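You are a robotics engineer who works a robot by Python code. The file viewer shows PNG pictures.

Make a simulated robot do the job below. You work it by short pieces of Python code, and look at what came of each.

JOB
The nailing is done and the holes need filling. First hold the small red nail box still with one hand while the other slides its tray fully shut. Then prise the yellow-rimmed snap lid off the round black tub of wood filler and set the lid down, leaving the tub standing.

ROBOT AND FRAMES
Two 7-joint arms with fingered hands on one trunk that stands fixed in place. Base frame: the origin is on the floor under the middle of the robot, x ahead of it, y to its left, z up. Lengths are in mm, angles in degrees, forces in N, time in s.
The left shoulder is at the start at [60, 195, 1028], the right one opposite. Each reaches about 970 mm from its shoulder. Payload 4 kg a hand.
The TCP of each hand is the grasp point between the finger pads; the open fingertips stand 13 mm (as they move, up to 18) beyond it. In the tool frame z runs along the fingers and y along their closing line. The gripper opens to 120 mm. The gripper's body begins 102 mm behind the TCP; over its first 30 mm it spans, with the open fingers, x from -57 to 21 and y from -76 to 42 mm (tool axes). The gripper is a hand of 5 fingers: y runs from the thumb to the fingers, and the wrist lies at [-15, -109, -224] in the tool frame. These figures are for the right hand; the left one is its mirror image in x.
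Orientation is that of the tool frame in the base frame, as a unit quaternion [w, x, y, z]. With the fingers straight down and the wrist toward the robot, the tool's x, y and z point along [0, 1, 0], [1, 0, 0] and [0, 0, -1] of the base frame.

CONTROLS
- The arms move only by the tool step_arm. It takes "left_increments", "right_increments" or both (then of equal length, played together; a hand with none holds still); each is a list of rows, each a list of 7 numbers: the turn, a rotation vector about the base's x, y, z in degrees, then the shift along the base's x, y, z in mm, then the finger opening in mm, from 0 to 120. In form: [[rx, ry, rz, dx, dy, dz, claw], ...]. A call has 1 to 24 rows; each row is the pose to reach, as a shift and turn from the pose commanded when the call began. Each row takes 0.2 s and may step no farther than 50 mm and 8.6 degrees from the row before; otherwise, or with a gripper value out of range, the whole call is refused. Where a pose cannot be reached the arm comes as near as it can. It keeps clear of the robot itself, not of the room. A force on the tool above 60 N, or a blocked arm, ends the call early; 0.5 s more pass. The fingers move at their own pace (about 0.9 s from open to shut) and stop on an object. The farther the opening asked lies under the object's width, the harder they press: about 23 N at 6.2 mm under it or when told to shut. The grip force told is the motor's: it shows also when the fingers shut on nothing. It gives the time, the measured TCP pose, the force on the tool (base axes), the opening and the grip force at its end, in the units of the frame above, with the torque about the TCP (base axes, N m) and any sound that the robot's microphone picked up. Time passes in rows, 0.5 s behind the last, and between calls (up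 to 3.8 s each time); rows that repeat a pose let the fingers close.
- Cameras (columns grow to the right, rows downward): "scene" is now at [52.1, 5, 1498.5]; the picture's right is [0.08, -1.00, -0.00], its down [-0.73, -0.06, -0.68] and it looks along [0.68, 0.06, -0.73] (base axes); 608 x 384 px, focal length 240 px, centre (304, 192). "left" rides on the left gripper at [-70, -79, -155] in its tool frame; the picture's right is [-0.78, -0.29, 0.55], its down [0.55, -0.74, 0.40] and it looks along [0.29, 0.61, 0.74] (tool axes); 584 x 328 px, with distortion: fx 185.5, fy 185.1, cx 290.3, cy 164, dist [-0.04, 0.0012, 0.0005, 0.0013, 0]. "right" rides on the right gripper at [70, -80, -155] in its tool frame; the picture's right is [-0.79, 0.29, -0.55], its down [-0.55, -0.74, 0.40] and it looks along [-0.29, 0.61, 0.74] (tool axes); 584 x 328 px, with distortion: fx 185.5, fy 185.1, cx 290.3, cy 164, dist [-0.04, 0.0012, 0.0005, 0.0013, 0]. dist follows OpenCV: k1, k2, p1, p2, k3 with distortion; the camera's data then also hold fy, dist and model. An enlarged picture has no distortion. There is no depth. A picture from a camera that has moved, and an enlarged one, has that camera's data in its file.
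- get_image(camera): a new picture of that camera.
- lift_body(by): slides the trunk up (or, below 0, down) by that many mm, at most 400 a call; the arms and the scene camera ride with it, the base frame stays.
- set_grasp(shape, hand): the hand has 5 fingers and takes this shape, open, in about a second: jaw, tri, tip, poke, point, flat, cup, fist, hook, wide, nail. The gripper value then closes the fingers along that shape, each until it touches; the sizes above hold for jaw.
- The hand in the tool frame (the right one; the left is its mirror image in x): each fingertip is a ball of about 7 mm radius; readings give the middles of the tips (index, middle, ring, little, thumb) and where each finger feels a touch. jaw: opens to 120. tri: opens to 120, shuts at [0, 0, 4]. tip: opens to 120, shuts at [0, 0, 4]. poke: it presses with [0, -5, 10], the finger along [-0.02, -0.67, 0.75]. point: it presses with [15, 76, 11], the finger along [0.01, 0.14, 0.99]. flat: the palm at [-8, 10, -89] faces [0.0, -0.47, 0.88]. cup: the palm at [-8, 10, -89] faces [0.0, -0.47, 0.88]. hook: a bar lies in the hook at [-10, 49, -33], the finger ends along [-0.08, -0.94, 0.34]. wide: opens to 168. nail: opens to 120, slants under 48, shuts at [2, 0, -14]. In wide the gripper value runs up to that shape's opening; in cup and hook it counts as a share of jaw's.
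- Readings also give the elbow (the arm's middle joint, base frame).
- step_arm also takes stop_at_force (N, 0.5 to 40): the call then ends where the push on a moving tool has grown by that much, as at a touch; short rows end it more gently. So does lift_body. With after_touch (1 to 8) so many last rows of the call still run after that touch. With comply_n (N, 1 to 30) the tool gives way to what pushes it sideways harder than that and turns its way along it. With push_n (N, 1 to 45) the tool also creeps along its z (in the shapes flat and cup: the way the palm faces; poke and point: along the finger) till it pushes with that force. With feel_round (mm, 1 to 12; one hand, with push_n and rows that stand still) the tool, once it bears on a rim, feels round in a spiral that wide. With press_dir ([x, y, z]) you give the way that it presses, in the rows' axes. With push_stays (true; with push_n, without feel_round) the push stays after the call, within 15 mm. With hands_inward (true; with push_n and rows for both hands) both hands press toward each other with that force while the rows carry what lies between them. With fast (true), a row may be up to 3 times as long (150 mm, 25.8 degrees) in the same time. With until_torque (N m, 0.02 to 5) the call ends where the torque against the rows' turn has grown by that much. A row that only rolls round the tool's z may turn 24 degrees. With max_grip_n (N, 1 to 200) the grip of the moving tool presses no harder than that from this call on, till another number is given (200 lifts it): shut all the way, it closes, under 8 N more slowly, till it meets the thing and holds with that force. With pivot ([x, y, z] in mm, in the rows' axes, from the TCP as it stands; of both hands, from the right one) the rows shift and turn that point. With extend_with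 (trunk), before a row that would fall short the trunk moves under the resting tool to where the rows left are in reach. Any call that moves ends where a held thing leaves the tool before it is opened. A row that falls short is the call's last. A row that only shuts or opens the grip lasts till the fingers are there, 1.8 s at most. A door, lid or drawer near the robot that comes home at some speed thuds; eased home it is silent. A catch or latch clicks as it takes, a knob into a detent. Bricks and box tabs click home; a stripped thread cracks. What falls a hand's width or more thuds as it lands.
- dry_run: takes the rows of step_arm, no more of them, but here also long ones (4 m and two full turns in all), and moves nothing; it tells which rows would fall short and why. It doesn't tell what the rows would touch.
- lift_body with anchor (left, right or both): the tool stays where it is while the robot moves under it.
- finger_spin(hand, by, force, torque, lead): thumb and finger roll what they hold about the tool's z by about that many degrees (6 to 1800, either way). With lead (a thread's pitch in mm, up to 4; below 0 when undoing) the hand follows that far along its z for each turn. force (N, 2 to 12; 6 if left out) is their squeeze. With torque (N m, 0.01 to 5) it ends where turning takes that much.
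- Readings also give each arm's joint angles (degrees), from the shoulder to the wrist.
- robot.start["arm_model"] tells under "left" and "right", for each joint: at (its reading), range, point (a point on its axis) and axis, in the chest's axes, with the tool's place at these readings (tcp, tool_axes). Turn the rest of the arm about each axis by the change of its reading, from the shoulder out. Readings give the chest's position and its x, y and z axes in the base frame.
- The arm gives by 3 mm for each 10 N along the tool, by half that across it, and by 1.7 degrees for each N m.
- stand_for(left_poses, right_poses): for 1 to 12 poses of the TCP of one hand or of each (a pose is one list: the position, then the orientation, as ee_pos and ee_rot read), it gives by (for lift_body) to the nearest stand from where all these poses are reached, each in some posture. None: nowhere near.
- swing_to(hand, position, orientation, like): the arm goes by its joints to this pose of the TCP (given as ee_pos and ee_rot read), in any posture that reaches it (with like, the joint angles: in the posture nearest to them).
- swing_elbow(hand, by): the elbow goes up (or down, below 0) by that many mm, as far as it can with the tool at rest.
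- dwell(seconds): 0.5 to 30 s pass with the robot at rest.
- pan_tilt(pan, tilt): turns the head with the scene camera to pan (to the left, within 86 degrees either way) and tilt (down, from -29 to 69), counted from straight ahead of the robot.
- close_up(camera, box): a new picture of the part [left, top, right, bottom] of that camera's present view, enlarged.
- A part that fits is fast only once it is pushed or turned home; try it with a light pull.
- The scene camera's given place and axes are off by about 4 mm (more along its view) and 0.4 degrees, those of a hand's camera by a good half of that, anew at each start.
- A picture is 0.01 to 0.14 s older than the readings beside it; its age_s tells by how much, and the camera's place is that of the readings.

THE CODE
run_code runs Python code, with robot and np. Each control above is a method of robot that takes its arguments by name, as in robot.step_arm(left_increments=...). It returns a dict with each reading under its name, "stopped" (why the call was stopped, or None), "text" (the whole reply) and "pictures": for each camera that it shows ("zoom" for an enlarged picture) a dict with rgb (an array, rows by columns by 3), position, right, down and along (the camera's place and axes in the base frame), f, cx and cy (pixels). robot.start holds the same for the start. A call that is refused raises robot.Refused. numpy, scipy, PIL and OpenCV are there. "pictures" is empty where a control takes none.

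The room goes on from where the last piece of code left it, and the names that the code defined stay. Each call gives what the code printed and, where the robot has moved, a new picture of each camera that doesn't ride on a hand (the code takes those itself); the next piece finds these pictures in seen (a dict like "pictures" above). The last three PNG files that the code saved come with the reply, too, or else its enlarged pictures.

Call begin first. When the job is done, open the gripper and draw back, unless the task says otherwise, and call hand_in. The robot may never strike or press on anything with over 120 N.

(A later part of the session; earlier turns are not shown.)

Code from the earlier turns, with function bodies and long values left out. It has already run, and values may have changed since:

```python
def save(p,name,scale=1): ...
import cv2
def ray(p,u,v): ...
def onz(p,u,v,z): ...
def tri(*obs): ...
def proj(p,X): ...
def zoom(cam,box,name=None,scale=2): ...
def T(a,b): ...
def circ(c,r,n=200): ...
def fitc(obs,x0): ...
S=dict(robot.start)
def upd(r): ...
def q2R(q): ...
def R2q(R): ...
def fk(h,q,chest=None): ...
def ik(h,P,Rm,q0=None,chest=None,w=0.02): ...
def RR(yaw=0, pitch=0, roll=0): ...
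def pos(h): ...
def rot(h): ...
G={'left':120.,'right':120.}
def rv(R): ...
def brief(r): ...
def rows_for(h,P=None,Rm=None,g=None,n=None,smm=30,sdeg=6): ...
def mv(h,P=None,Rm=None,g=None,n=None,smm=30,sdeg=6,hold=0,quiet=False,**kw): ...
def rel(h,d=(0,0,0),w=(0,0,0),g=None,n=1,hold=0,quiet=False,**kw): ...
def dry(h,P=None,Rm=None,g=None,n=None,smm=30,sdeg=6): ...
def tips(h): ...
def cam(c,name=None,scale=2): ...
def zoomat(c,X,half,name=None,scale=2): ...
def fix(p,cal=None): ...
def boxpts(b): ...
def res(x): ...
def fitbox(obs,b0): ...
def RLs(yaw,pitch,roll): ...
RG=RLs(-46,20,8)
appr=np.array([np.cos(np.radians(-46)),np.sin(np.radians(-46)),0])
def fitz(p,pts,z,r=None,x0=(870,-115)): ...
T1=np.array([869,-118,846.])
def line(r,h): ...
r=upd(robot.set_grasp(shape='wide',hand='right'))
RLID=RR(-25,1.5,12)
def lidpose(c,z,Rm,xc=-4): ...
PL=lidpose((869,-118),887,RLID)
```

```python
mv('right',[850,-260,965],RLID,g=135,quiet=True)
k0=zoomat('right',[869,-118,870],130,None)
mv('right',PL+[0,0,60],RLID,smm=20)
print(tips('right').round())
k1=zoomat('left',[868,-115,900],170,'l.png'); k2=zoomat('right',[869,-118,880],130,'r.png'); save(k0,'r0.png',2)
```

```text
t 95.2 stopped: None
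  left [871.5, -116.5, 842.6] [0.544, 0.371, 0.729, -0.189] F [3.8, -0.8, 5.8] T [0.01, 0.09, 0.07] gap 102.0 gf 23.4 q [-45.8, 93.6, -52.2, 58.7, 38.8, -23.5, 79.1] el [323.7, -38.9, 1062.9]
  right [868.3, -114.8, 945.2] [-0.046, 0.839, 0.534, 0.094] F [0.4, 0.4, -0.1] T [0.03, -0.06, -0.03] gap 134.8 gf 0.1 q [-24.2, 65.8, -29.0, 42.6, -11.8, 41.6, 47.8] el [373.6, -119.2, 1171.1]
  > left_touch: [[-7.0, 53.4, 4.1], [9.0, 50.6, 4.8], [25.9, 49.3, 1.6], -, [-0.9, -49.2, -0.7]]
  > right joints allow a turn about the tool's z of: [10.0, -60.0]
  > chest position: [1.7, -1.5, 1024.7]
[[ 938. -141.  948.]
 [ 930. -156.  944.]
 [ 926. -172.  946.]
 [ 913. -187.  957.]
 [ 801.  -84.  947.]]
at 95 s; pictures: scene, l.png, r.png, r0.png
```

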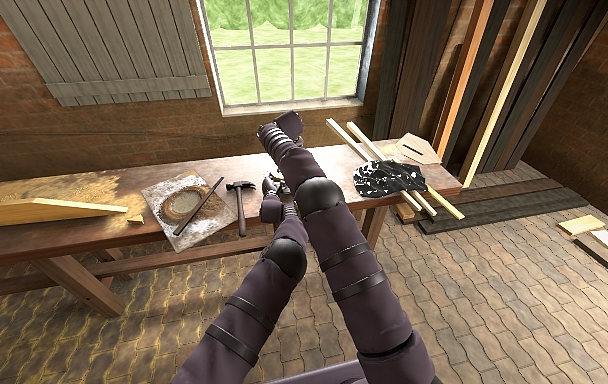

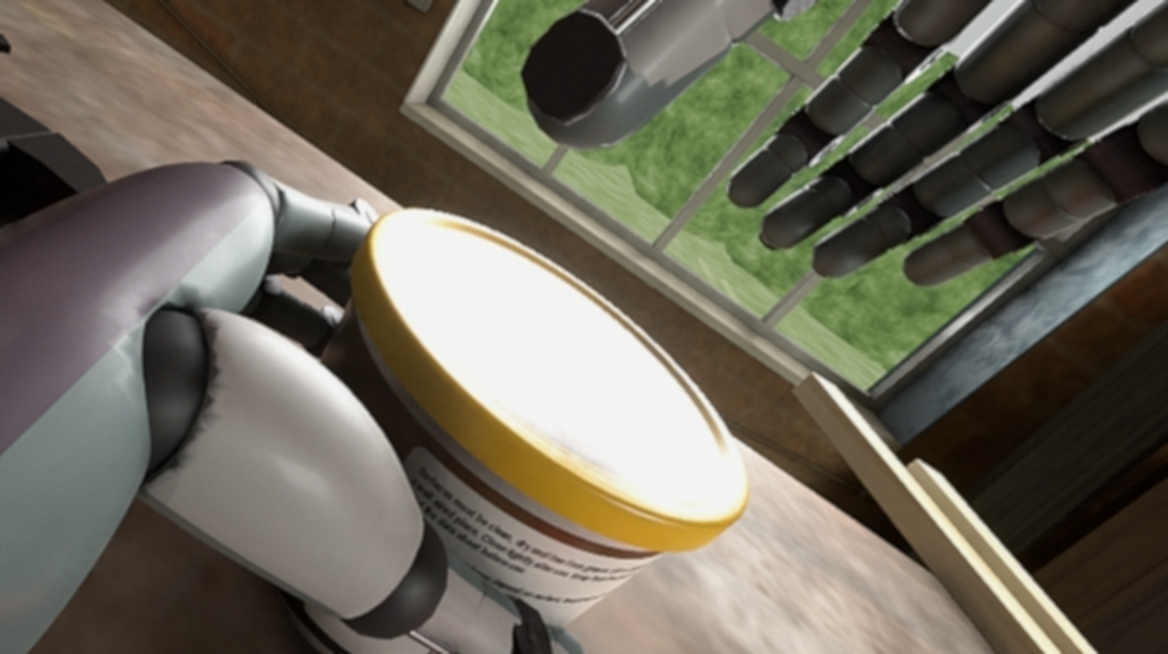

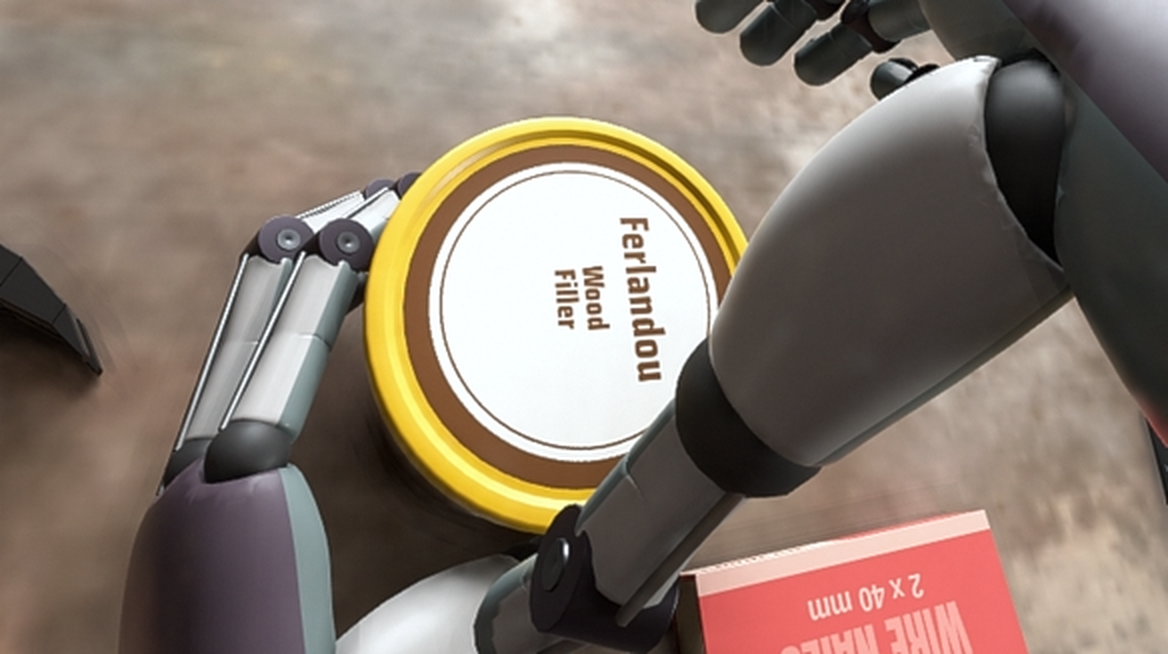

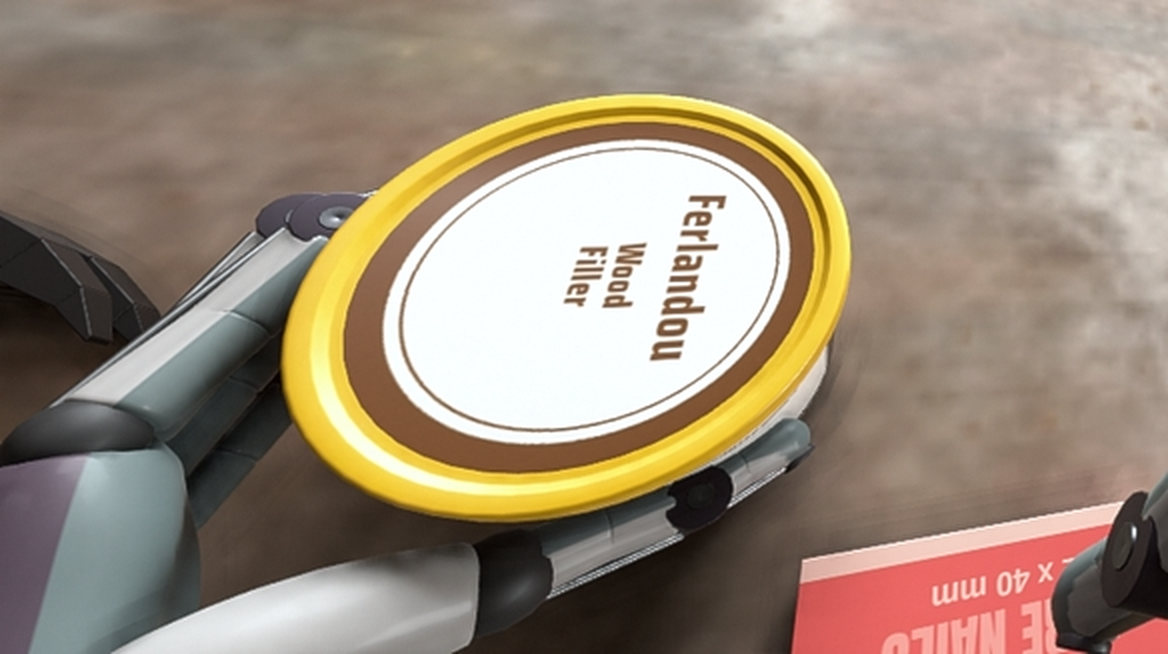

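```python
def contour(p,kind):
    im=np.array(p['rgb']).astype(np.uint8); hsv=cv2.cvtColor(im,cv2.COLOR_RGB2HSV)
    m=((hsv[...,0]>17)&(hsv[...,0]<38)&(hsv[...,1]>110)&(hsv[...,2]>110)).astype(np.uint8)
    m=cv2.morphologyEx(m,cv2.MORPH_CLOSE,np.ones((5,5),np.uint8))
    c=max(cv2.findContours(m,cv2.RETR_EXTERNAL,cv2.CHAIN_APPROX_NONE)[0],key=len); return cv2.convexHull(c)[:,0,:]
w0=[(384,325),(400,265),(470,190),(560,148),(640,140),(720,156),(778,210),(789,260),(760,335),(690,400),(600,438),(520,444),(430,412),(393,370)]
w2=[(429,310),(440,250),(480,192),(565,162),(640,180),(695,232),(716,285),(620,455),(570,462),(500,440),(448,380)]
print(fitc([(fix(k0),w0),(fix(k2),w2)],[870,-115,886,43]))
o0=[(282,375),(300,290),(360,205),(450,140),(550,102),(640,94),(730,107),(810,160),(848,235)]
o2=[(365,310),(375,240),(410,183),(470,137),(550,117),(630,130),(700,172),(745,235)]
print(fitc([(fix(k0),o0),(fix(k2),o2)],[870,-115,886,56]))
print(fitz(k2,o2,887),fitz(k0,o0,887))
print(tri((fix(k0),722/2,198/2),(fix(k2),646/2,218/2)))
r=upd(robot.swing_elbow(hand='left',by=45)); brief(r)
```

```text
(array([ 868.8, -118. ,  887.4,   42.3]), array([-0.4,  0.2,  0.6,  0.7, -0.5, -0.6, -0.7, -0.1,  0.2,  0.6,  0.6,
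        0.1, -0.7, -0.5, -0. , -0.1,  0.5,  0. ,  0.3,  0.2, -0. , -0.3,
       -0. ,  0.3, -0.2]))
(array([ 869.2, -117.7,  887.9,   57.7]), array([-0.2, -0.6, -0.3,  0.2,  0.5, -0.5, -0.4, -1.2,  0.4, -0.3,  0.8,
        0.6,  0.2, -0.3, -0.2,  0.8,  0.6]))
(array([ 869. , -118.1,   58.5]), array([-0.7,  0.5,  0.4,  0.1, -0.4, -0.4,  0.4,  0. ])) (array([ 869.6, -117.2,   57.6]), array([ 0. , -0.4, -0.1,  0.3,  0.7, -0.3, -0.1, -0.9,  0.8]))
(array([ 892.9, -139.1,  887.5]), [0.4, 0.4])
t 96.4 stopped: None
  left [871.8, -116.3, 842.6] [0.544, 0.37, 0.729, -0.189] F [1.2, -0.7, 5.9] T [-0.03, 0.08, 0.08] gap 101.6 gf 23.2 q [-37.4, 83.2, -31.1, 59.1, 36.6, -28.9, 57.0] el [353.0, 6.6, 1101.4]
  right [868.0, -114.7, 945.6] [-0.046, 0.839, 0.534, 0.094] F [0.1, -0.3, 0.1] T [0.0, 0.03, 0.0] gap 134.8 gf 0.1 q [-24.4, 65.9, -29.6, 42.2, -10.9, 41.9, 47.4] el [373.9, -119.4, 1173.3]
  > left_touch: [[-6.7, 53.6, 4.3], [8.4, 52.0, 5.0], [25.7, 49.1, 1.7], -, [-1.3, -49.3, -1.5]]
  > chest position: [2.4, -0.7, 1023.1]
at 96 s; pictures: scene
```

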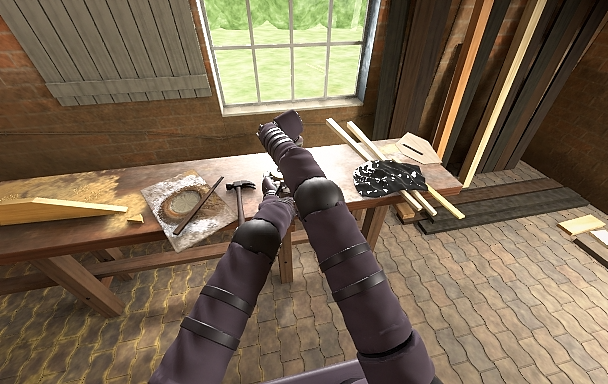

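```python
print('mcp',tri((fix(k0),510/2,585/2),(fix(k2),512/2,600/2),(fix(k1),400/2,578/2)))
for uv in[(470,545),(380,558),(280,580),(200,605)]:
    print(uv,[onz(fix(k0),uv[0]/2,uv[1]/2,z).round().tolist() for z in(865,875)])
for uv in[(510,557),(450,563),(380,600),(340,635)]:
    print(uv,[onz(fix(k2),uv[0]/2,uv[1]/2,z).round().tolist() for z in(865,875)])
rel('right',g=124,hold=2,quiet=True); print(S['right_fingertips']); print(tips('right').round(1)); print(np.hypot(*(tips('right')[:,:2]-[869,-118]).T).round(1))
```

```text
mcp (array([ 799.7, -107.6,  864.2]), [4.3, 5.4, 3.5])
(470, 545) [[808.0, -102.0, 865.0], [807.0, -105.0, 875.0]]
(380, 558) [[807.0, -86.0, 865.0], [807.0, -90.0, 875.0]]
(280, 580) [[805.0, -70.0, 865.0], [804.0, -75.0, 875.0]]
(200, 605) [[802.0, -59.0, 865.0], [802.0, -65.0, 875.0]]
(510, 557) [[808.0, -102.0, 865.0], [808.0, -100.0, 875.0]]
(450, 563) [[809.0, -86.0, 865.0], [809.0, -85.0, 875.0]]
(380, 600) [[803.0, -70.0, 865.0], [803.0, -70.0, 875.0]]
(340, 635) [[797.0, -62.0, 865.0], [798.0, -62.0, 875.0]]
[[5.7, 69.0, 4.2], [-11.3, 68.8, 4.4], [-26.1, 70.5, -0.5], [-43.9, 71.2, -19.1], [0.3, -68.8, 0.3]]
[[ 933.3 -138.2  944.3]
 [ 926.2 -153.1  940.6]
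 [ 921.1 -167.8  942.3]
 [ 912.4 -187.2  956.9]
 [ 806.   -85.   943.8]]
[67.4 67.1 72.1 81.7 71.1]
at 97 s; pictures: scene
```

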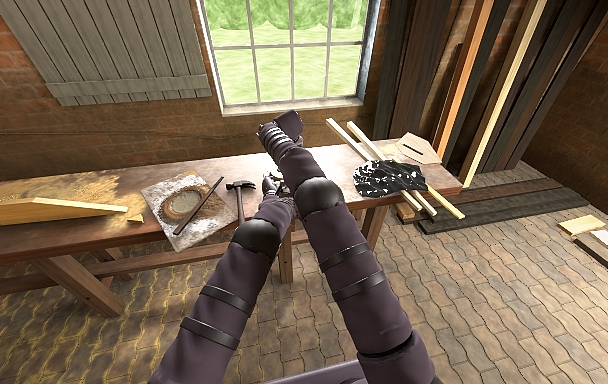

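```python
RLID=RR(-38,2.5,14)
PL=lidpose((869,-118),886.5,RLID); print(PL)
print(ik('right',PL,RLID)); print(ik('right',PL+[0,0,30],RLID))
dry('right',PL+[0,0,30],RLID); dry('right',PL,RLID)
```

```text
[ 870.74839007 -115.51418906  886.5       ]
(array([-28.4,  73.1, -40.5,  46.7,  -9.9,  37. ,  66.9]), 0.0, 0.0)
(array([-28.3,  71.1, -39.3,  44.7, -10.8,  40.4,  65.8]), 0.0, 0.0)
every row is in reach
right fingertips at the last pose, as now bent (base frame): [[931.0, -154.0, 915.0], [920.0, -167.0, 911.0], [911.0, -181.0, 912.0], [898.0, -198.0, 925.0], [818.0, -74.0, 911.0]]
every row is in reach
right fingertips at the last pose, as now bent (base frame): [[931.0, -154.0, 885.0], [920.0, -167.0, 881.0], [911.0, -181.0, 882.0], [898.0, -198.0, 895.0], [818.0, -74.0, 881.0]]
at 97 s; pictures: scene
```

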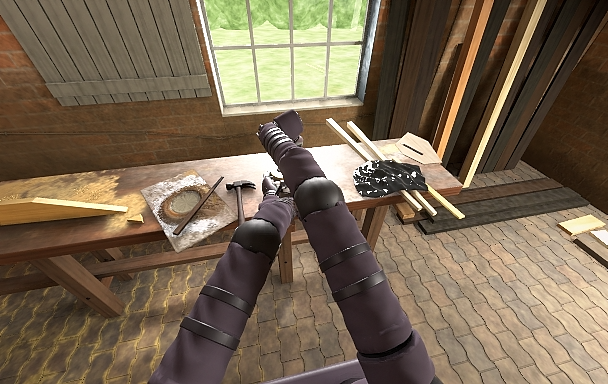

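```python
RLID=RR(-36,1.5,11)
PL=lidpose((869,-118),887.5,RLID); print(PL)
dry('right',PL+[0,0,25],RLID)
mv('right',PL+[0,0,25],RLID,g=126,smm=12,hold=1,quiet=True)
print(tips('right').round(1),np.hypot(*(tips('right')[:,:2]-[869,-118]).T).round(1))
r=mv('right',PL,RLID,smm=4,stop_at_force=3,hold=1)
print(tips('right').round(1),np.hypot(*(tips('right')[:,:2]-[869,-118]).T).round(1))
k1=zoomat('left',[868,-115,890],150,'l.png'); k2=zoomat('right',[869,-118,880],150,'r.png')
```

```text
[ 870.84141536 -115.3096371   887.5       ]
every row is in reach
right fingertips at the last pose, as now bent (base frame): [[932.0, -152.0, 910.0], [922.0, -165.0, 906.0], [913.0, -179.0, 908.0], [902.0, -196.0, 923.0], [817.0, -76.0, 908.0]]
[[ 932.8 -151.8  912.4]
 [ 923.5 -165.1  909.9]
 [ 914.2 -178.8  910.6]
 [ 902.2 -195.4  926.1]
 [ 815.7  -73.7  910. ]] [72.2 72.  75.7 84.3 69.3]
t 101.6 stopped: None
  left [871.7, -116.2, 842.5] [0.544, 0.37, 0.729, -0.189] F [0.5, -2.0, 5.9] T [-0.08, 0.07, 0.04] gap 101.6 gf 23.1 q [-37.4, 83.1, -31.0, 59.1, 36.4, -29.0, 57.0] el [353.5, 12.7, 1101.6]
  right [870.6, -116.0, 885.3] [-0.032, 0.888, 0.451, 0.088] F [0.3, -0.7, 0.7] T [0.01, 0.06, -0.02] gap 128.2 gf 0.1 q [-25.3, 72.5, -33.3, 42.6, -17.1, 42.0, 65.0] el [381.1, -101.8, 1137.6]
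  > left_touch: [[-7.4, 53.9, 3.6], [9.3, 51.6, 4.8], [26.1, 49.2, 2.2], -, [-0.9, -48.8, 0.0]]
  > right_touch: [-, -, -, -, [-5.3, -77.4, 4.4]]
  > right joints allow a turn about the tool's z of: [0.0, -80.0]
  > chest position: [3.5, -0.4, 1022.0]
[[ 930.8 -152.5  885.2]
 [ 921.4 -165.9  882.8]
 [ 912.1 -179.5  883.6]
 [ 900.4 -196.1  899.2]
 [ 814.8  -73.3  883.7]] [70.8 71.  75.1 84.2 70.3]
at 102 s; pictures: scene, l.png, r.png
```

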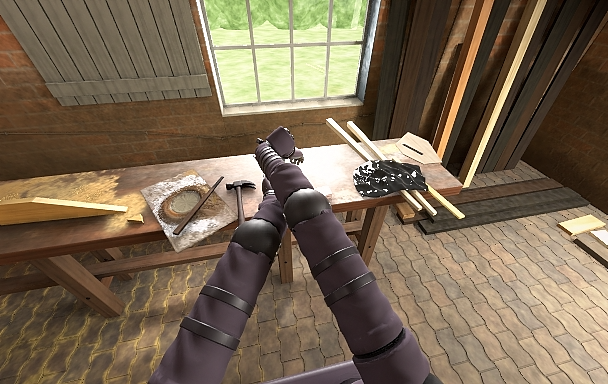

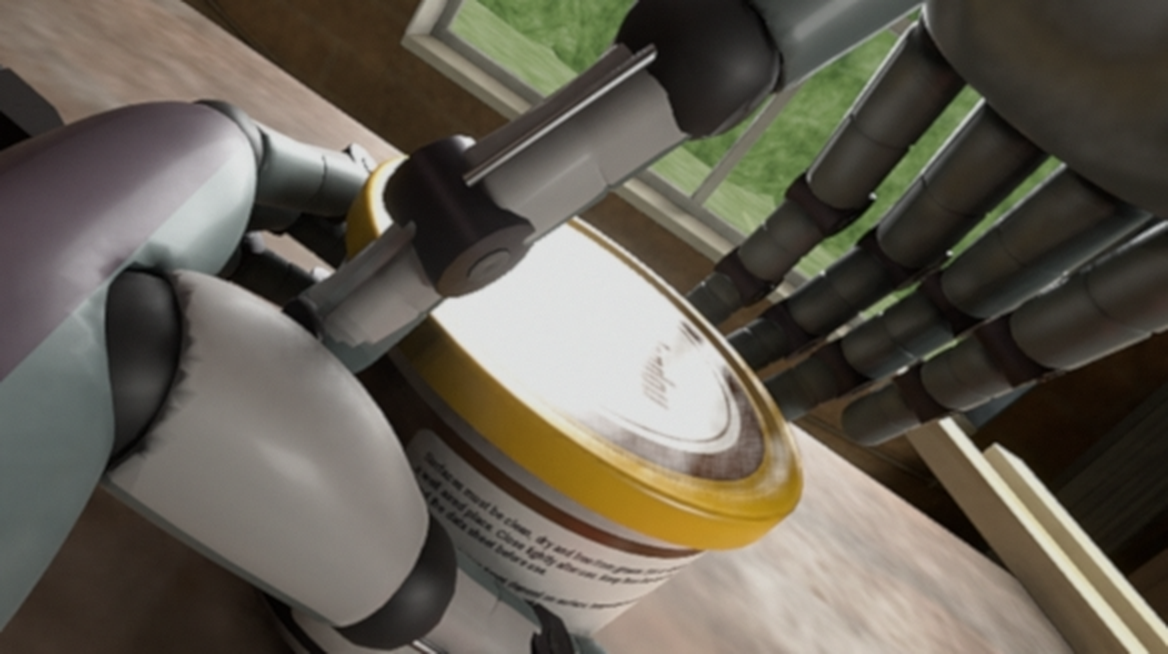

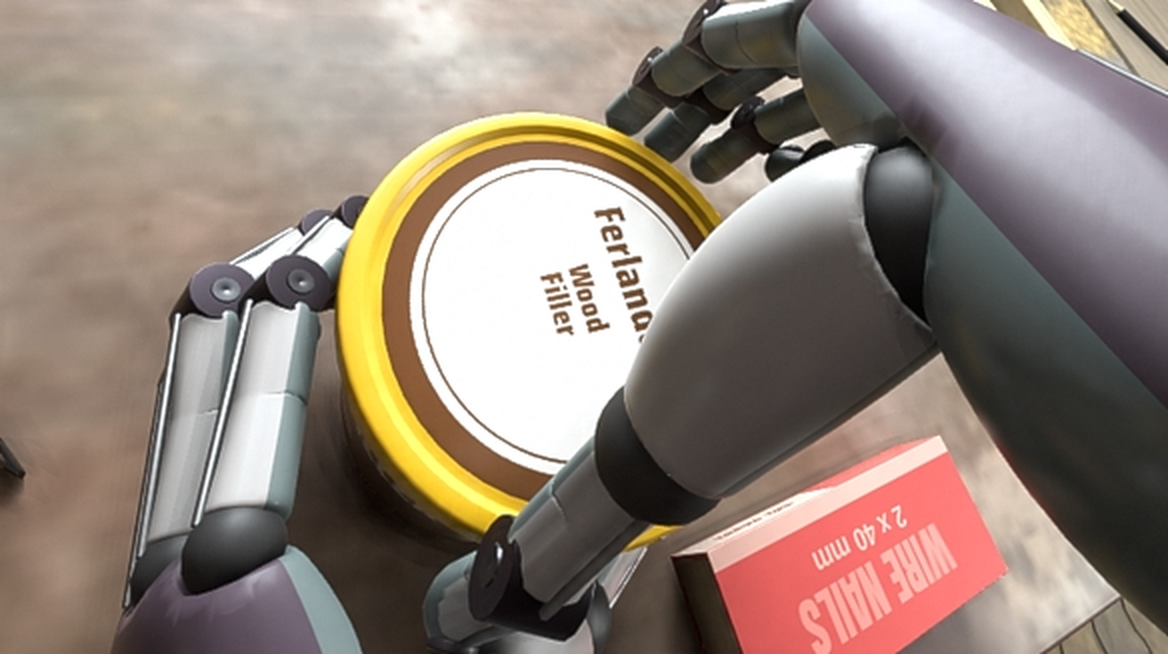

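```python
def touches(h,r,c=(869,-118)):
    for n,t in zip('imrlt',r.get(h+'_touch') or []):
        if t is not None:
            X=rot(h)@np.array(t)+pos(h); print(' ',n,t,X.round(1),'r',np.hypot(X[0]-c[0],X[1]-c[1]).round(1))
rel('right',[0,0,0.7],g=119,hold=1,quiet=True,max_grip_n=10)
r=rel('right',g=100,hold=4); touches('right',r); print(tips('right').round(1),np.hypot(*(tips('right')[:,:2]-[869,-118]).T).round(1))
k1=zoomat('left',[840,-95,890],90,'l.png'); k2=zoomat('right',[910,-150,885],60,'r.png')
```

```text
t 104.7 stopped: None
  left [871.8, -116.1, 842.5] [0.544, 0.37, 0.729, -0.19] F [1.1, -1.3, 6.3] T [-0.04, 0.09, 0.05] gap 101.5 gf 22.9 q [-37.4, 83.1, -31.0, 59.1, 36.5, -28.8, 56.9] el [353.5, 12.7, 1101.6]
  right [870.0, -116.6, 886.3] [-0.035, 0.887, 0.451, 0.087] F [-0.1, 0.0, 1.5] T [0.12, 0.17, -0.01] gap 113.7 gf 9.8 q [-25.0, 72.4, -32.9, 42.2, -17.0, 42.4, 64.7] el [382.1, -102.4, 1136.5]
  > left_mean force: [1.02, -2.0, 5.73]
  > left_touch: [[-9.1, 52.3, 3.2], [9.5, 50.8, 4.5], [25.1, 49.8, 2.3], -, [-2.0, -48.7, -1.1]]
  > right_mean force: [-1.08, 1.09, 1.39]
  > right_touch: [[5.5, 57.0, 4.0], [-9.3, 56.2, 3.2], [-24.9, 51.2, -0.2], -, [-0.1, -58.9, -7.4]]
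  > right joints allow a turn about the tool's z of: [0.0, -80.0]
  > chest position: [3.4, -0.4, 1022.0]
  i [5.5, 57.0, 4.0] [ 919.7 -145.3  884.3] r 57.6
  m [-9.3, 56.2, 3.2] [ 910.4 -156.7  882.3] r 56.7
  r [-24.9, 51.2, -0.2] [ 896.9 -166.6  882.7] r 56.1
  t [-0.1, -58.9, -7.4] [821.5 -83.  892.6] r 59.0
[[ 923.  -146.8  883.5]
 [ 912.8 -159.9  880.3]
 [ 900.  -171.2  881.9]
 [ 888.7 -184.5  894.2]
 [ 817.4  -77.1  884.5]] [61.1 60.6 61.6 69.4 65.8]
at 105 s; pictures: scene, l.png, r.png
```

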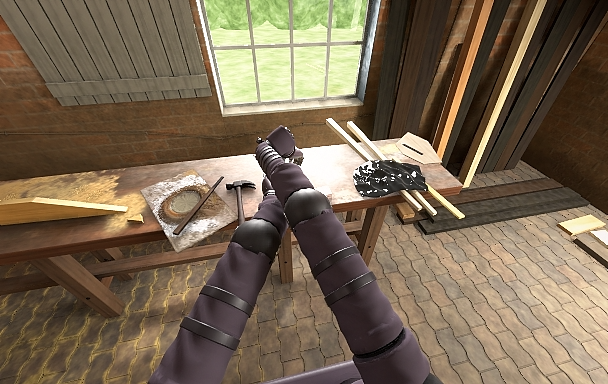

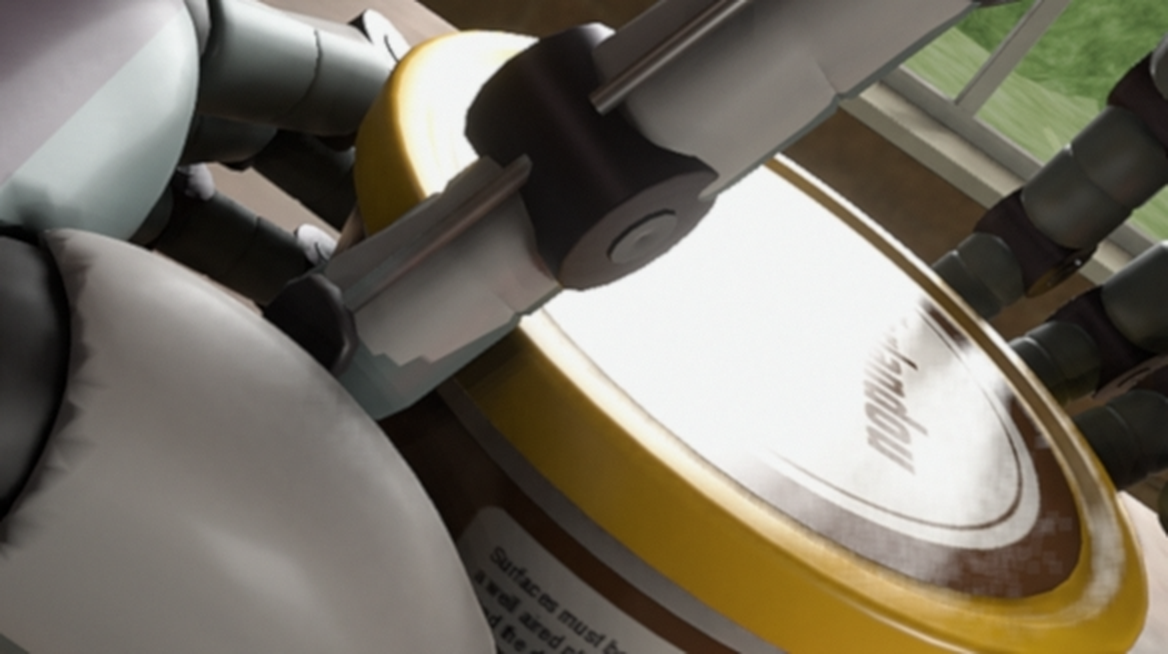

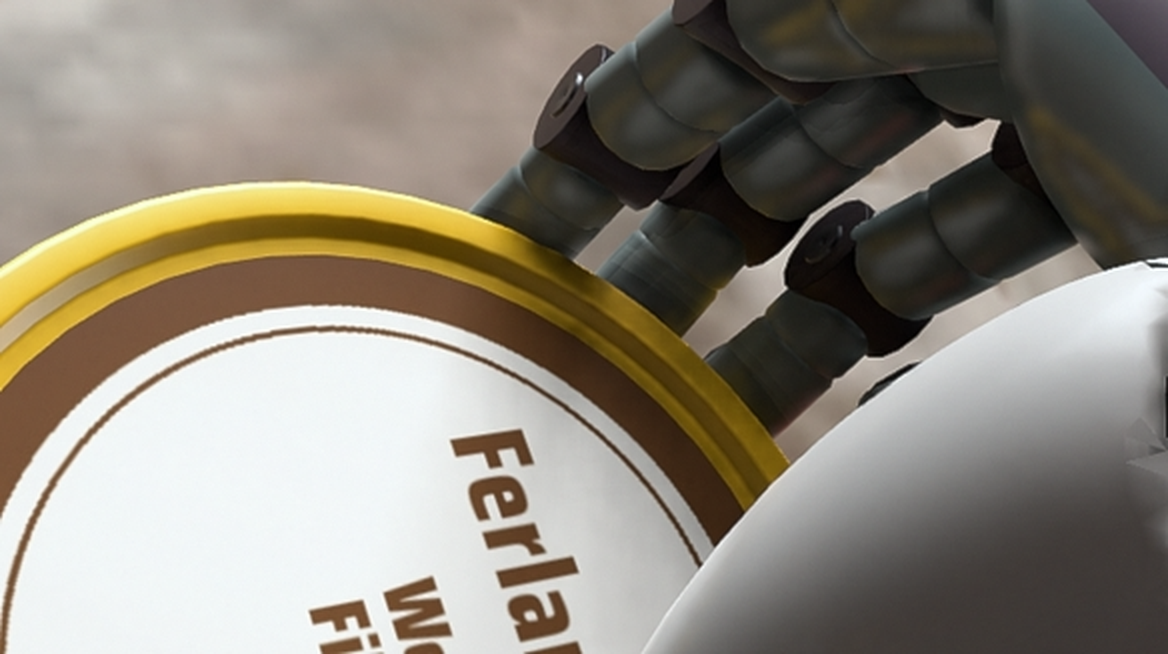

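```python
r=rel('right',g=80,hold=2,max_grip_n=200,quiet=True); line(r,'right'); touches('right',r)
r=rel('left',[0,2,-4],n=2,hold=1,quiet=True); line(r,'left')
dd=np.array([np.cos(np.radians(-36)),np.sin(np.radians(-36)),0]); ax=np.cross(dd,[0,0,1.])
for i in range(3):
    r=rel('right',[0,0,1.0],w=ax*1.3,n=1,hold=2,pivot=(-57*dd).tolist(),quiet=True); line(r,'right'); line(r,'left'); print([l for l in r['text'].split('\n') if 'sound' in l or 'hear' in l])
    if r['stopped']: break
touches('right',r)
k1=zoomat('left',[868,-115,890],150,'l.png'); k2=zoomat('right',[869,-118,880],150,'r.png')
```

```text
right [869.5, -116.6, 886.6] F [-0.16, -0.51, 1.83] T [0.26, 0.3, 0.03] gap 113.5 gf 23.4 [[5.7, 56.7, 3.5], [-9.0, 54.9, 3.4], [-26.1, 51.1, -1.0], None, [1.3, -58.6, -6.0]] None
  i [5.7, 56.7, 3.5] [ 919.  -145.   884.9] r 56.8
  m [-9.0, 54.9, 3.4] [ 909.  -155.7  882.2] r 55.0
  r [-26.1, 51.1, -1.0] [ 895.5 -167.6  883.3] r 56.3
  t [1.3, -58.6, -6.0] [822.2 -81.9 892. ] r 59.1
left [871.0, -115.5, 841.4] F [-0.3, -2.7, 9.0] T [0.0, 0.11, 0.03] gap 101.4 gf 22.5 [[-7.7, 53.7, 4.2], [9.1, 49.9, 5.6], [24.8, 47.2, 2.3], None, [-1.1, -50.3, -2.5]] None
right [870.0, -116.4, 886.9] F [2.41, 0.49, 0.8] T [0.39, 0.56, 0.03] gap 114.3 gf 23.4 [[5.6, 56.4, 3.9], [-8.4, 57.4, 2.5], [-24.9, 50.7, 0.0], None, [2.3, -58.0, -6.4]] None
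left [871.0, -115.1, 841.3] F [-1.15, -2.91, 10.33] T [-0.01, 0.09, -0.02] gap 100.9 gf 23.7 [[-8.2, 53.3, 3.7], [9.4, 49.6, 4.8], [25.3, 48.2, 2.1], None, [-1.1, -50.1, -1.5]] None
[]
right [867.5, -115.8, 887.8] F [2.92, 1.03, -2.45] T [0.47, 0.67, -0.01] gap 114.3 gf 22.8 [[5.2, 56.2, 3.9], [-8.9, 55.6, 3.8], [-25.5, 51.1, 0.0], None, [2.0, -58.1, -6.3]] None
left [871.0, -114.2, 842.6] F [-3.11, -2.13, 11.1] T [0.02, -0.03, 0.03] gap 100.6 gf 22.9 [[-7.3, 52.6, 3.6], [9.6, 49.4, 5.2], [24.5, 48.3, 1.4], None, [-2.0, -50.0, -2.0]] None
[]
right [867.5, -115.3, 889.2] F [2.0, 1.8, -3.94] T [0.56, 0.74, 0.02] gap 114.0 gf 23.1 [[5.7, 56.7, 3.7], [-9.3, 56.4, 3.8], [-25.0, 50.7, -0.1], None, [1.1, -59.6, -5.9]] None
left [870.7, -113.9, 843.0] F [-4.58, -1.54, 11.76] T [0.01, -0.08, 0.04] gap 100.6 gf 23.1 [[-8.1, 52.6, 4.3], [8.6, 50.0, 5.1], [24.9, 47.9, 2.1], None, [-2.7, -47.6, -20.6]] None
[]
  i [5.7, 56.7, 3.7] [ 917.  -143.8  890. ] r 54.5
  m [-9.3, 56.4, 3.8] [ 908.2 -155.6  887.1] r 54.3
  r [-25.0, 50.7, -0.1] [ 894.  -165.2  887.5] r 53.4
  t [1.1, -59.6, -5.9] [819.2 -79.9 891.7] r 62.7
at 109 s; pictures: scene, l.png, r.png
```

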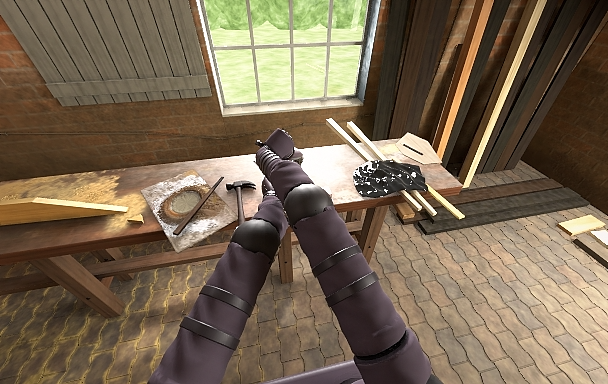

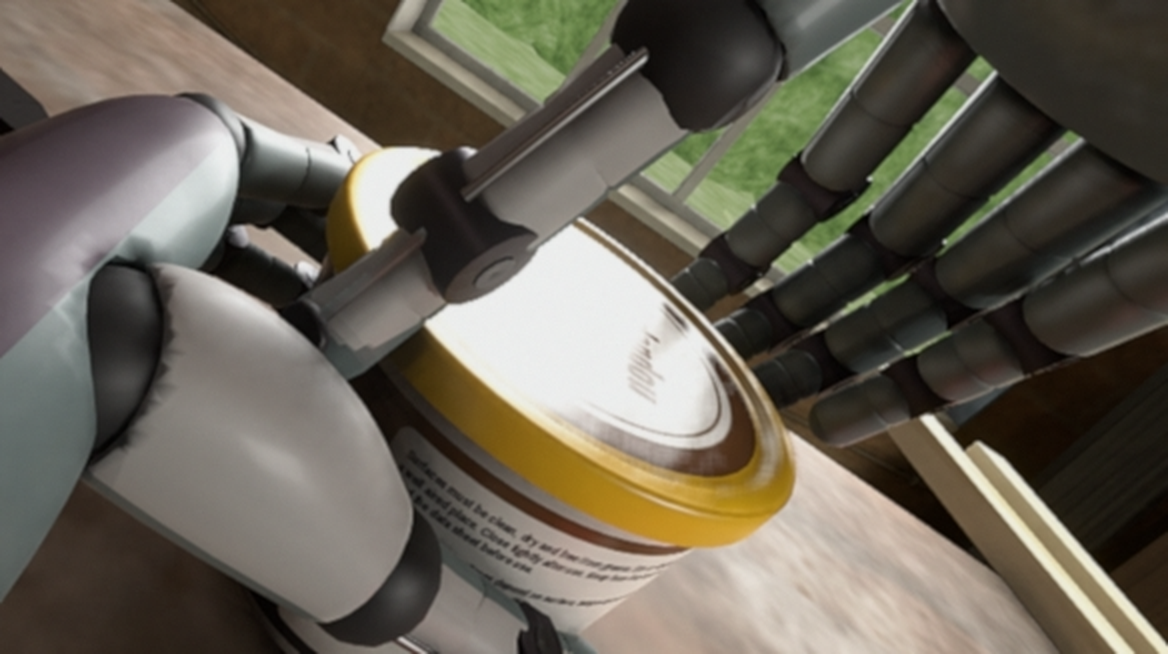

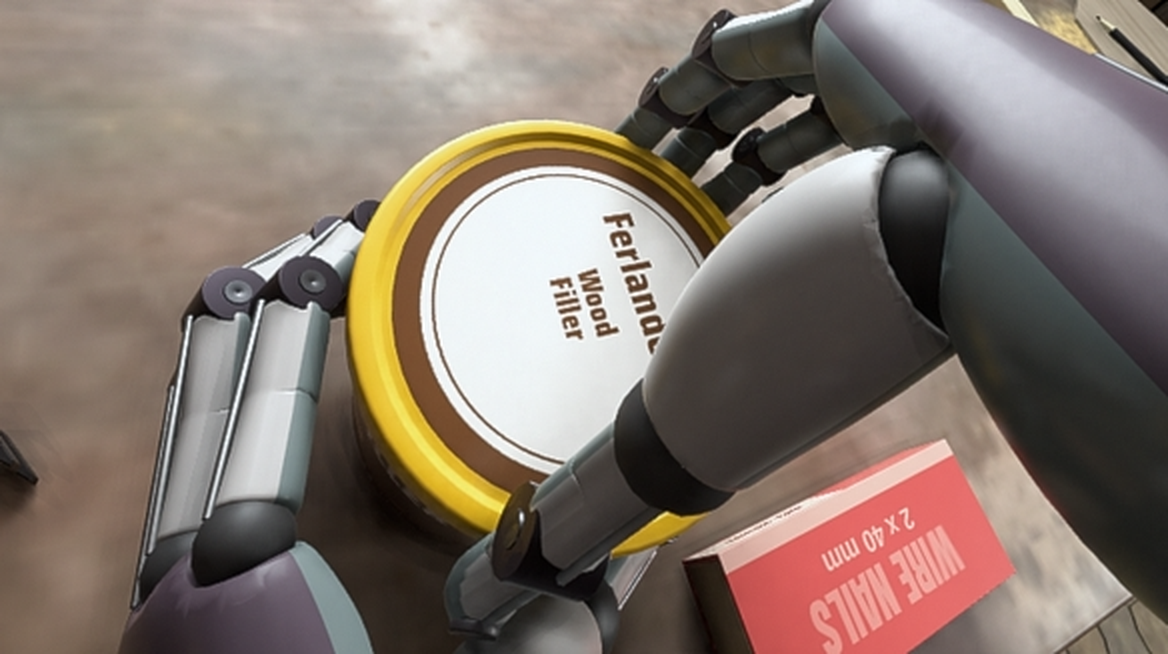

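```python
def both(dl=(0,0,0),dr=(0,0,0),wr=(0,0,0),wl=(0,0,0),n=1,hold=2,**kw):
    L=[list(map(float,np.r_[np.array(wl)*(i+1)/n,np.array(dl)*(i+1)/n,G['left']])) for i in range(n)]; L+=[L[-1]]*hold
    Rr=[list(map(float,np.r_[np.array(wr)*(i+1)/n,np.array(dr)*(i+1)/n,G['right']])) for i in range(n)]; Rr+=[Rr[-1]]*hold
    r=upd(robot.step_arm(left_increments=L,right_increments=Rr,**kw))
    line(r,'right'); line(r,'left'); print('   tilt',(rv(rot('right')@RLID.T)@ax).round(1),[l for l in r['text'].split('\n') if not l.startswith(('t:','left','right','trunk','chest','head'))])
    return r
r=both(dl=[1,1,-3],dr=dd*3,n=2)
r=both(dl=[0,1,-3],dr=dd*2+[0,0,1.5],wr=ax*1.0,n=2)
k1=zoomat('left',[868,-115,870],150,'l.png'); k2=zoomat('right',[869,-118,880],150,'r.png')
```

```text
right [869.6, -115.5, 888.8] F [1.03, 3.26, -5.5] T [0.65, 0.87, 0.02] gap 113.8 gf 23.1 [[5.7, 55.9, 3.8], [-9.0, 55.6, 5.1], [-25.1, 50.3, 0.5], None, [0.3, -58.6, -7.7]] None
left [871.6, -113.5, 840.3] F [-5.43, -2.33, 15.14] T [0.05, 0.09, 0.06] gap 112.2 gf 23.1 [[-9.0, 53.3, 4.0], [9.0, 50.5, 4.6], [25.0, 48.3, 2.2], None, [-3.4, -47.3, -20.0]] None
   tilt 1.7 []
right [870.3, -115.8, 888.7] F [-0.12, 4.75, -6.89] T [0.63, 0.88, 0.1] gap 113.8 gf 22.9 [[6.0, 55.5, 3.4], [-8.9, 54.6, 4.9], [-25.1, 50.1, -1.1], None, [1.6, -60.1, -6.8]] None
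left [872.2, -114.8, 838.4] F [-5.32, -3.53, 16.25] T [0.14, 0.01, 0.0] gap 112.6 gf 22.9 [[-9.0, 53.3, 4.2], [10.1, 50.2, 4.2], [26.0, 46.4, 1.3], None, [-5.8, -49.1, -2.9]] None
   tilt 2.3 []
at 111 s; pictures: scene, l.png, r.png
```

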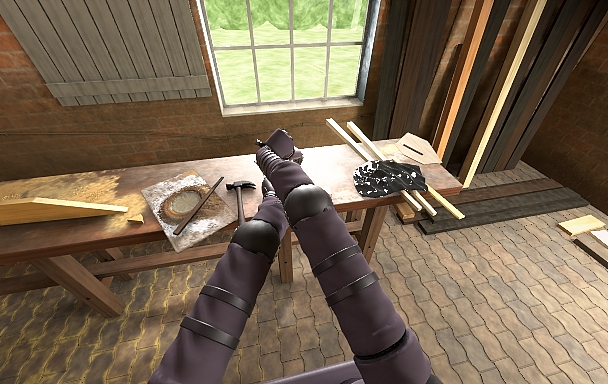

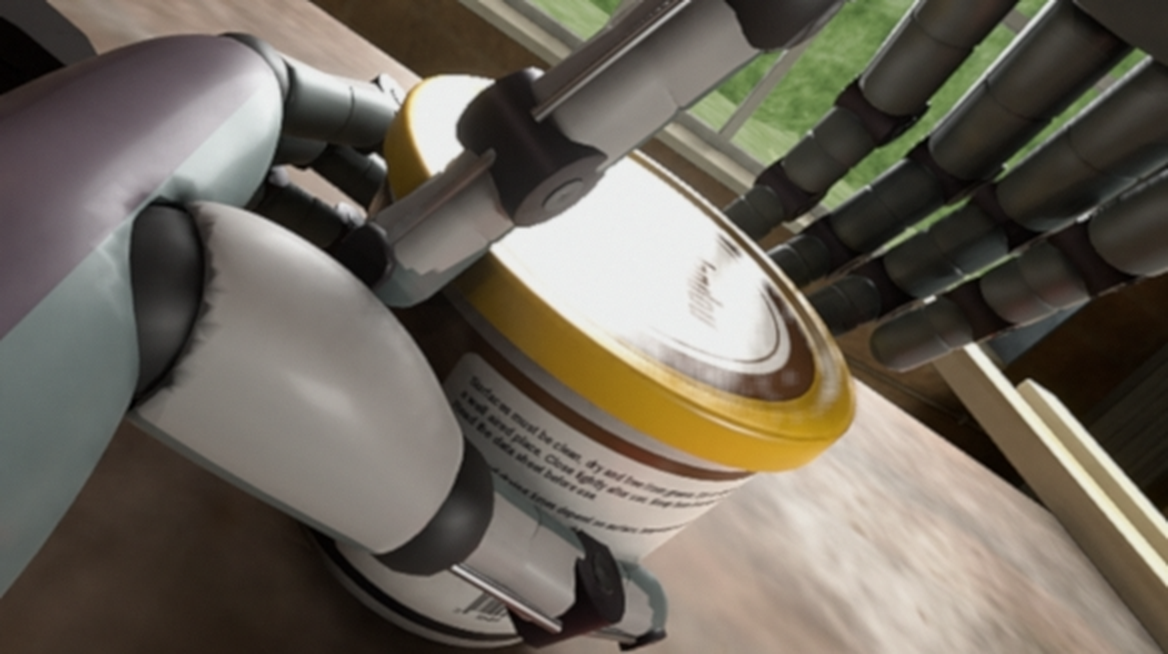

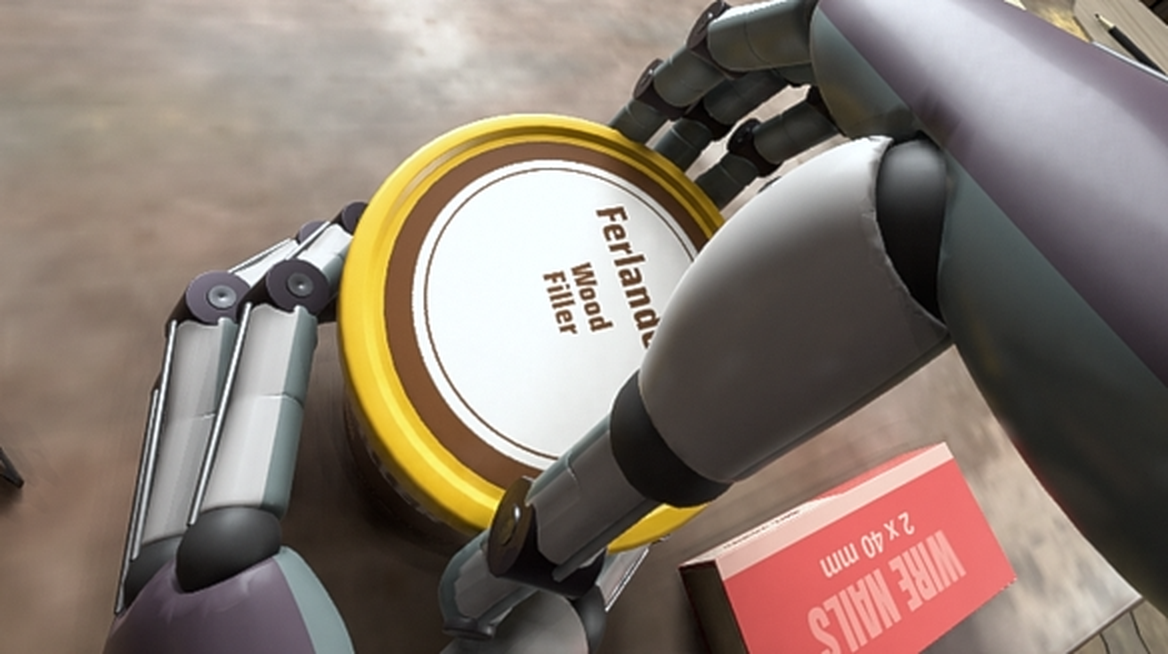

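```python
print(S['left_fingertips']); print(tips('left').round(1)); print(S['right_fingertips'])
r=both(dl=[-2,-3,7],dr=-dd*3+[0,0,-4],wr=-ax*4.0,n=4)
print(S['left_fingertips']); print(tips('left').round(1)); touches('right',r); touches('left',r)
```

```text
[[-8.1, 56.9, 4.5], [10.8, 55.4, 5.2], [27.5, 53.3, 0.0], [42.5, 55.9, -15.6], [-5.9, -54.7, 5.0]]
[[ 918.6  -83.4  852. ]
 [ 915.5  -78.5  834. ]
 [ 908.4  -70.8  819.8]
 [ 898.3  -53.5  811.3]
 [ 835.5 -155.9  835. ]]
[[6.1, 60.8, 5.2], [-11.3, 58.9, 5.1], [-27.4, 55.3, 0.2], [-41.7, 55.3, -15.0], [-0.7, -68.2, 1.3]]
right [872.0, -116.7, 892.1] F [0.18, 0.57, -0.77] T [0.02, -0.02, -0.02] gap 109.0 gf 23.0 [[6.5, 55.7, 4.2], [-9.5, 55.2, 3.6], [-26.6, 50.1, -0.7], None, [-0.6, -59.3, -5.1]] None
left [870.4, -115.4, 838.3] F [2.84, -0.9, 5.22] T [-0.15, 0.3, 0.06] gap 101.3 gf 23.0 [[-7.7, 53.8, 3.9], [9.6, 50.7, 4.3], [25.9, 49.0, 1.3], None, [-4.0, -48.0, -1.4]] None
   tilt 0.7 ['heard: pop']
[[-6.9, 58.1, 5.1], [11.1, 55.3, 5.8], [28.0, 53.8, 0.2], [42.5, 55.9, -15.6], [-4.7, -54.3, 5.2]]
[[ 918.1  -83.2  850. ]
 [ 913.9  -79.5  832.6]
 [ 906.8  -71.1  818.5]
 [ 896.1  -54.2  810.6]
 [ 833.9 -156.   834.4]]
  i [6.5, 55.7, 4.2] [ 921.2 -143.8  891.3] r 58.3
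  m [-9.5, 55.2, 3.6] [ 911.6 -156.4  888.9] r 57.3
  r [-26.6, 50.1, -0.7] [ 897.  -167.6  889.7] r 56.9
  t [-0.6, -59.3, -5.1] [823.1 -82.8 894.7] r 57.8
  i [-7.7, 53.8, 3.9] [914.2 -85.4 850.6] r 55.7
  m [9.6, 50.7, 4.3] [909.7 -82.  834. ] r 54.4
  r [25.9, 49.0, 1.3] [904.2 -75.7 819.6] r 55.1
  t [-4.0, -48.0, -1.4] [ 834.2 -147.2  836.8] r 45.4
at 113 s; pictures: scene
```

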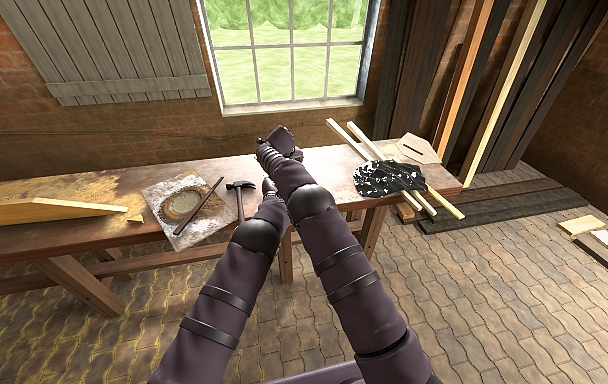

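```python
r=rel('right',[0,0,15],n=5,hold=1,stop_at_force=5,quiet=True); line(r,'right'); line(r,'left'); print([l for l in r['text'].split('\n') if not l.startswith(('t:','left','right','trunk','chest','head'))])
k1=zoomat('left',[868,-115,880],150,'l.png'); k2=zoomat('right',[869,-118,890],150,'r.png')
```

```text
right [871.9, -116.7, 906.3] F [-0.7, 0.7, -0.4] T [-0.01, -0.02, -0.01] gap 109.0 gf 22.3 [[6.6, 56.6, 4.9], [-8.6, 54.8, 3.3], [-26.2, 50.3, 0.5], None, [-0.4, -59.5, -5.4]] None
left [870.2, -115.4, 838.5] F [2.7, -0.9, 4.9] T [-0.2, 0.35, 0.05] gap 113.0 gf 23.4 [[-7.9, 54.1, 3.9], [10.5, 51.8, 3.4], [25.8, 49.0, 1.5], None, [-3.2, -47.7, -5.1]] None
[]
at 114 s; pictures: scene, l.png, r.png
```

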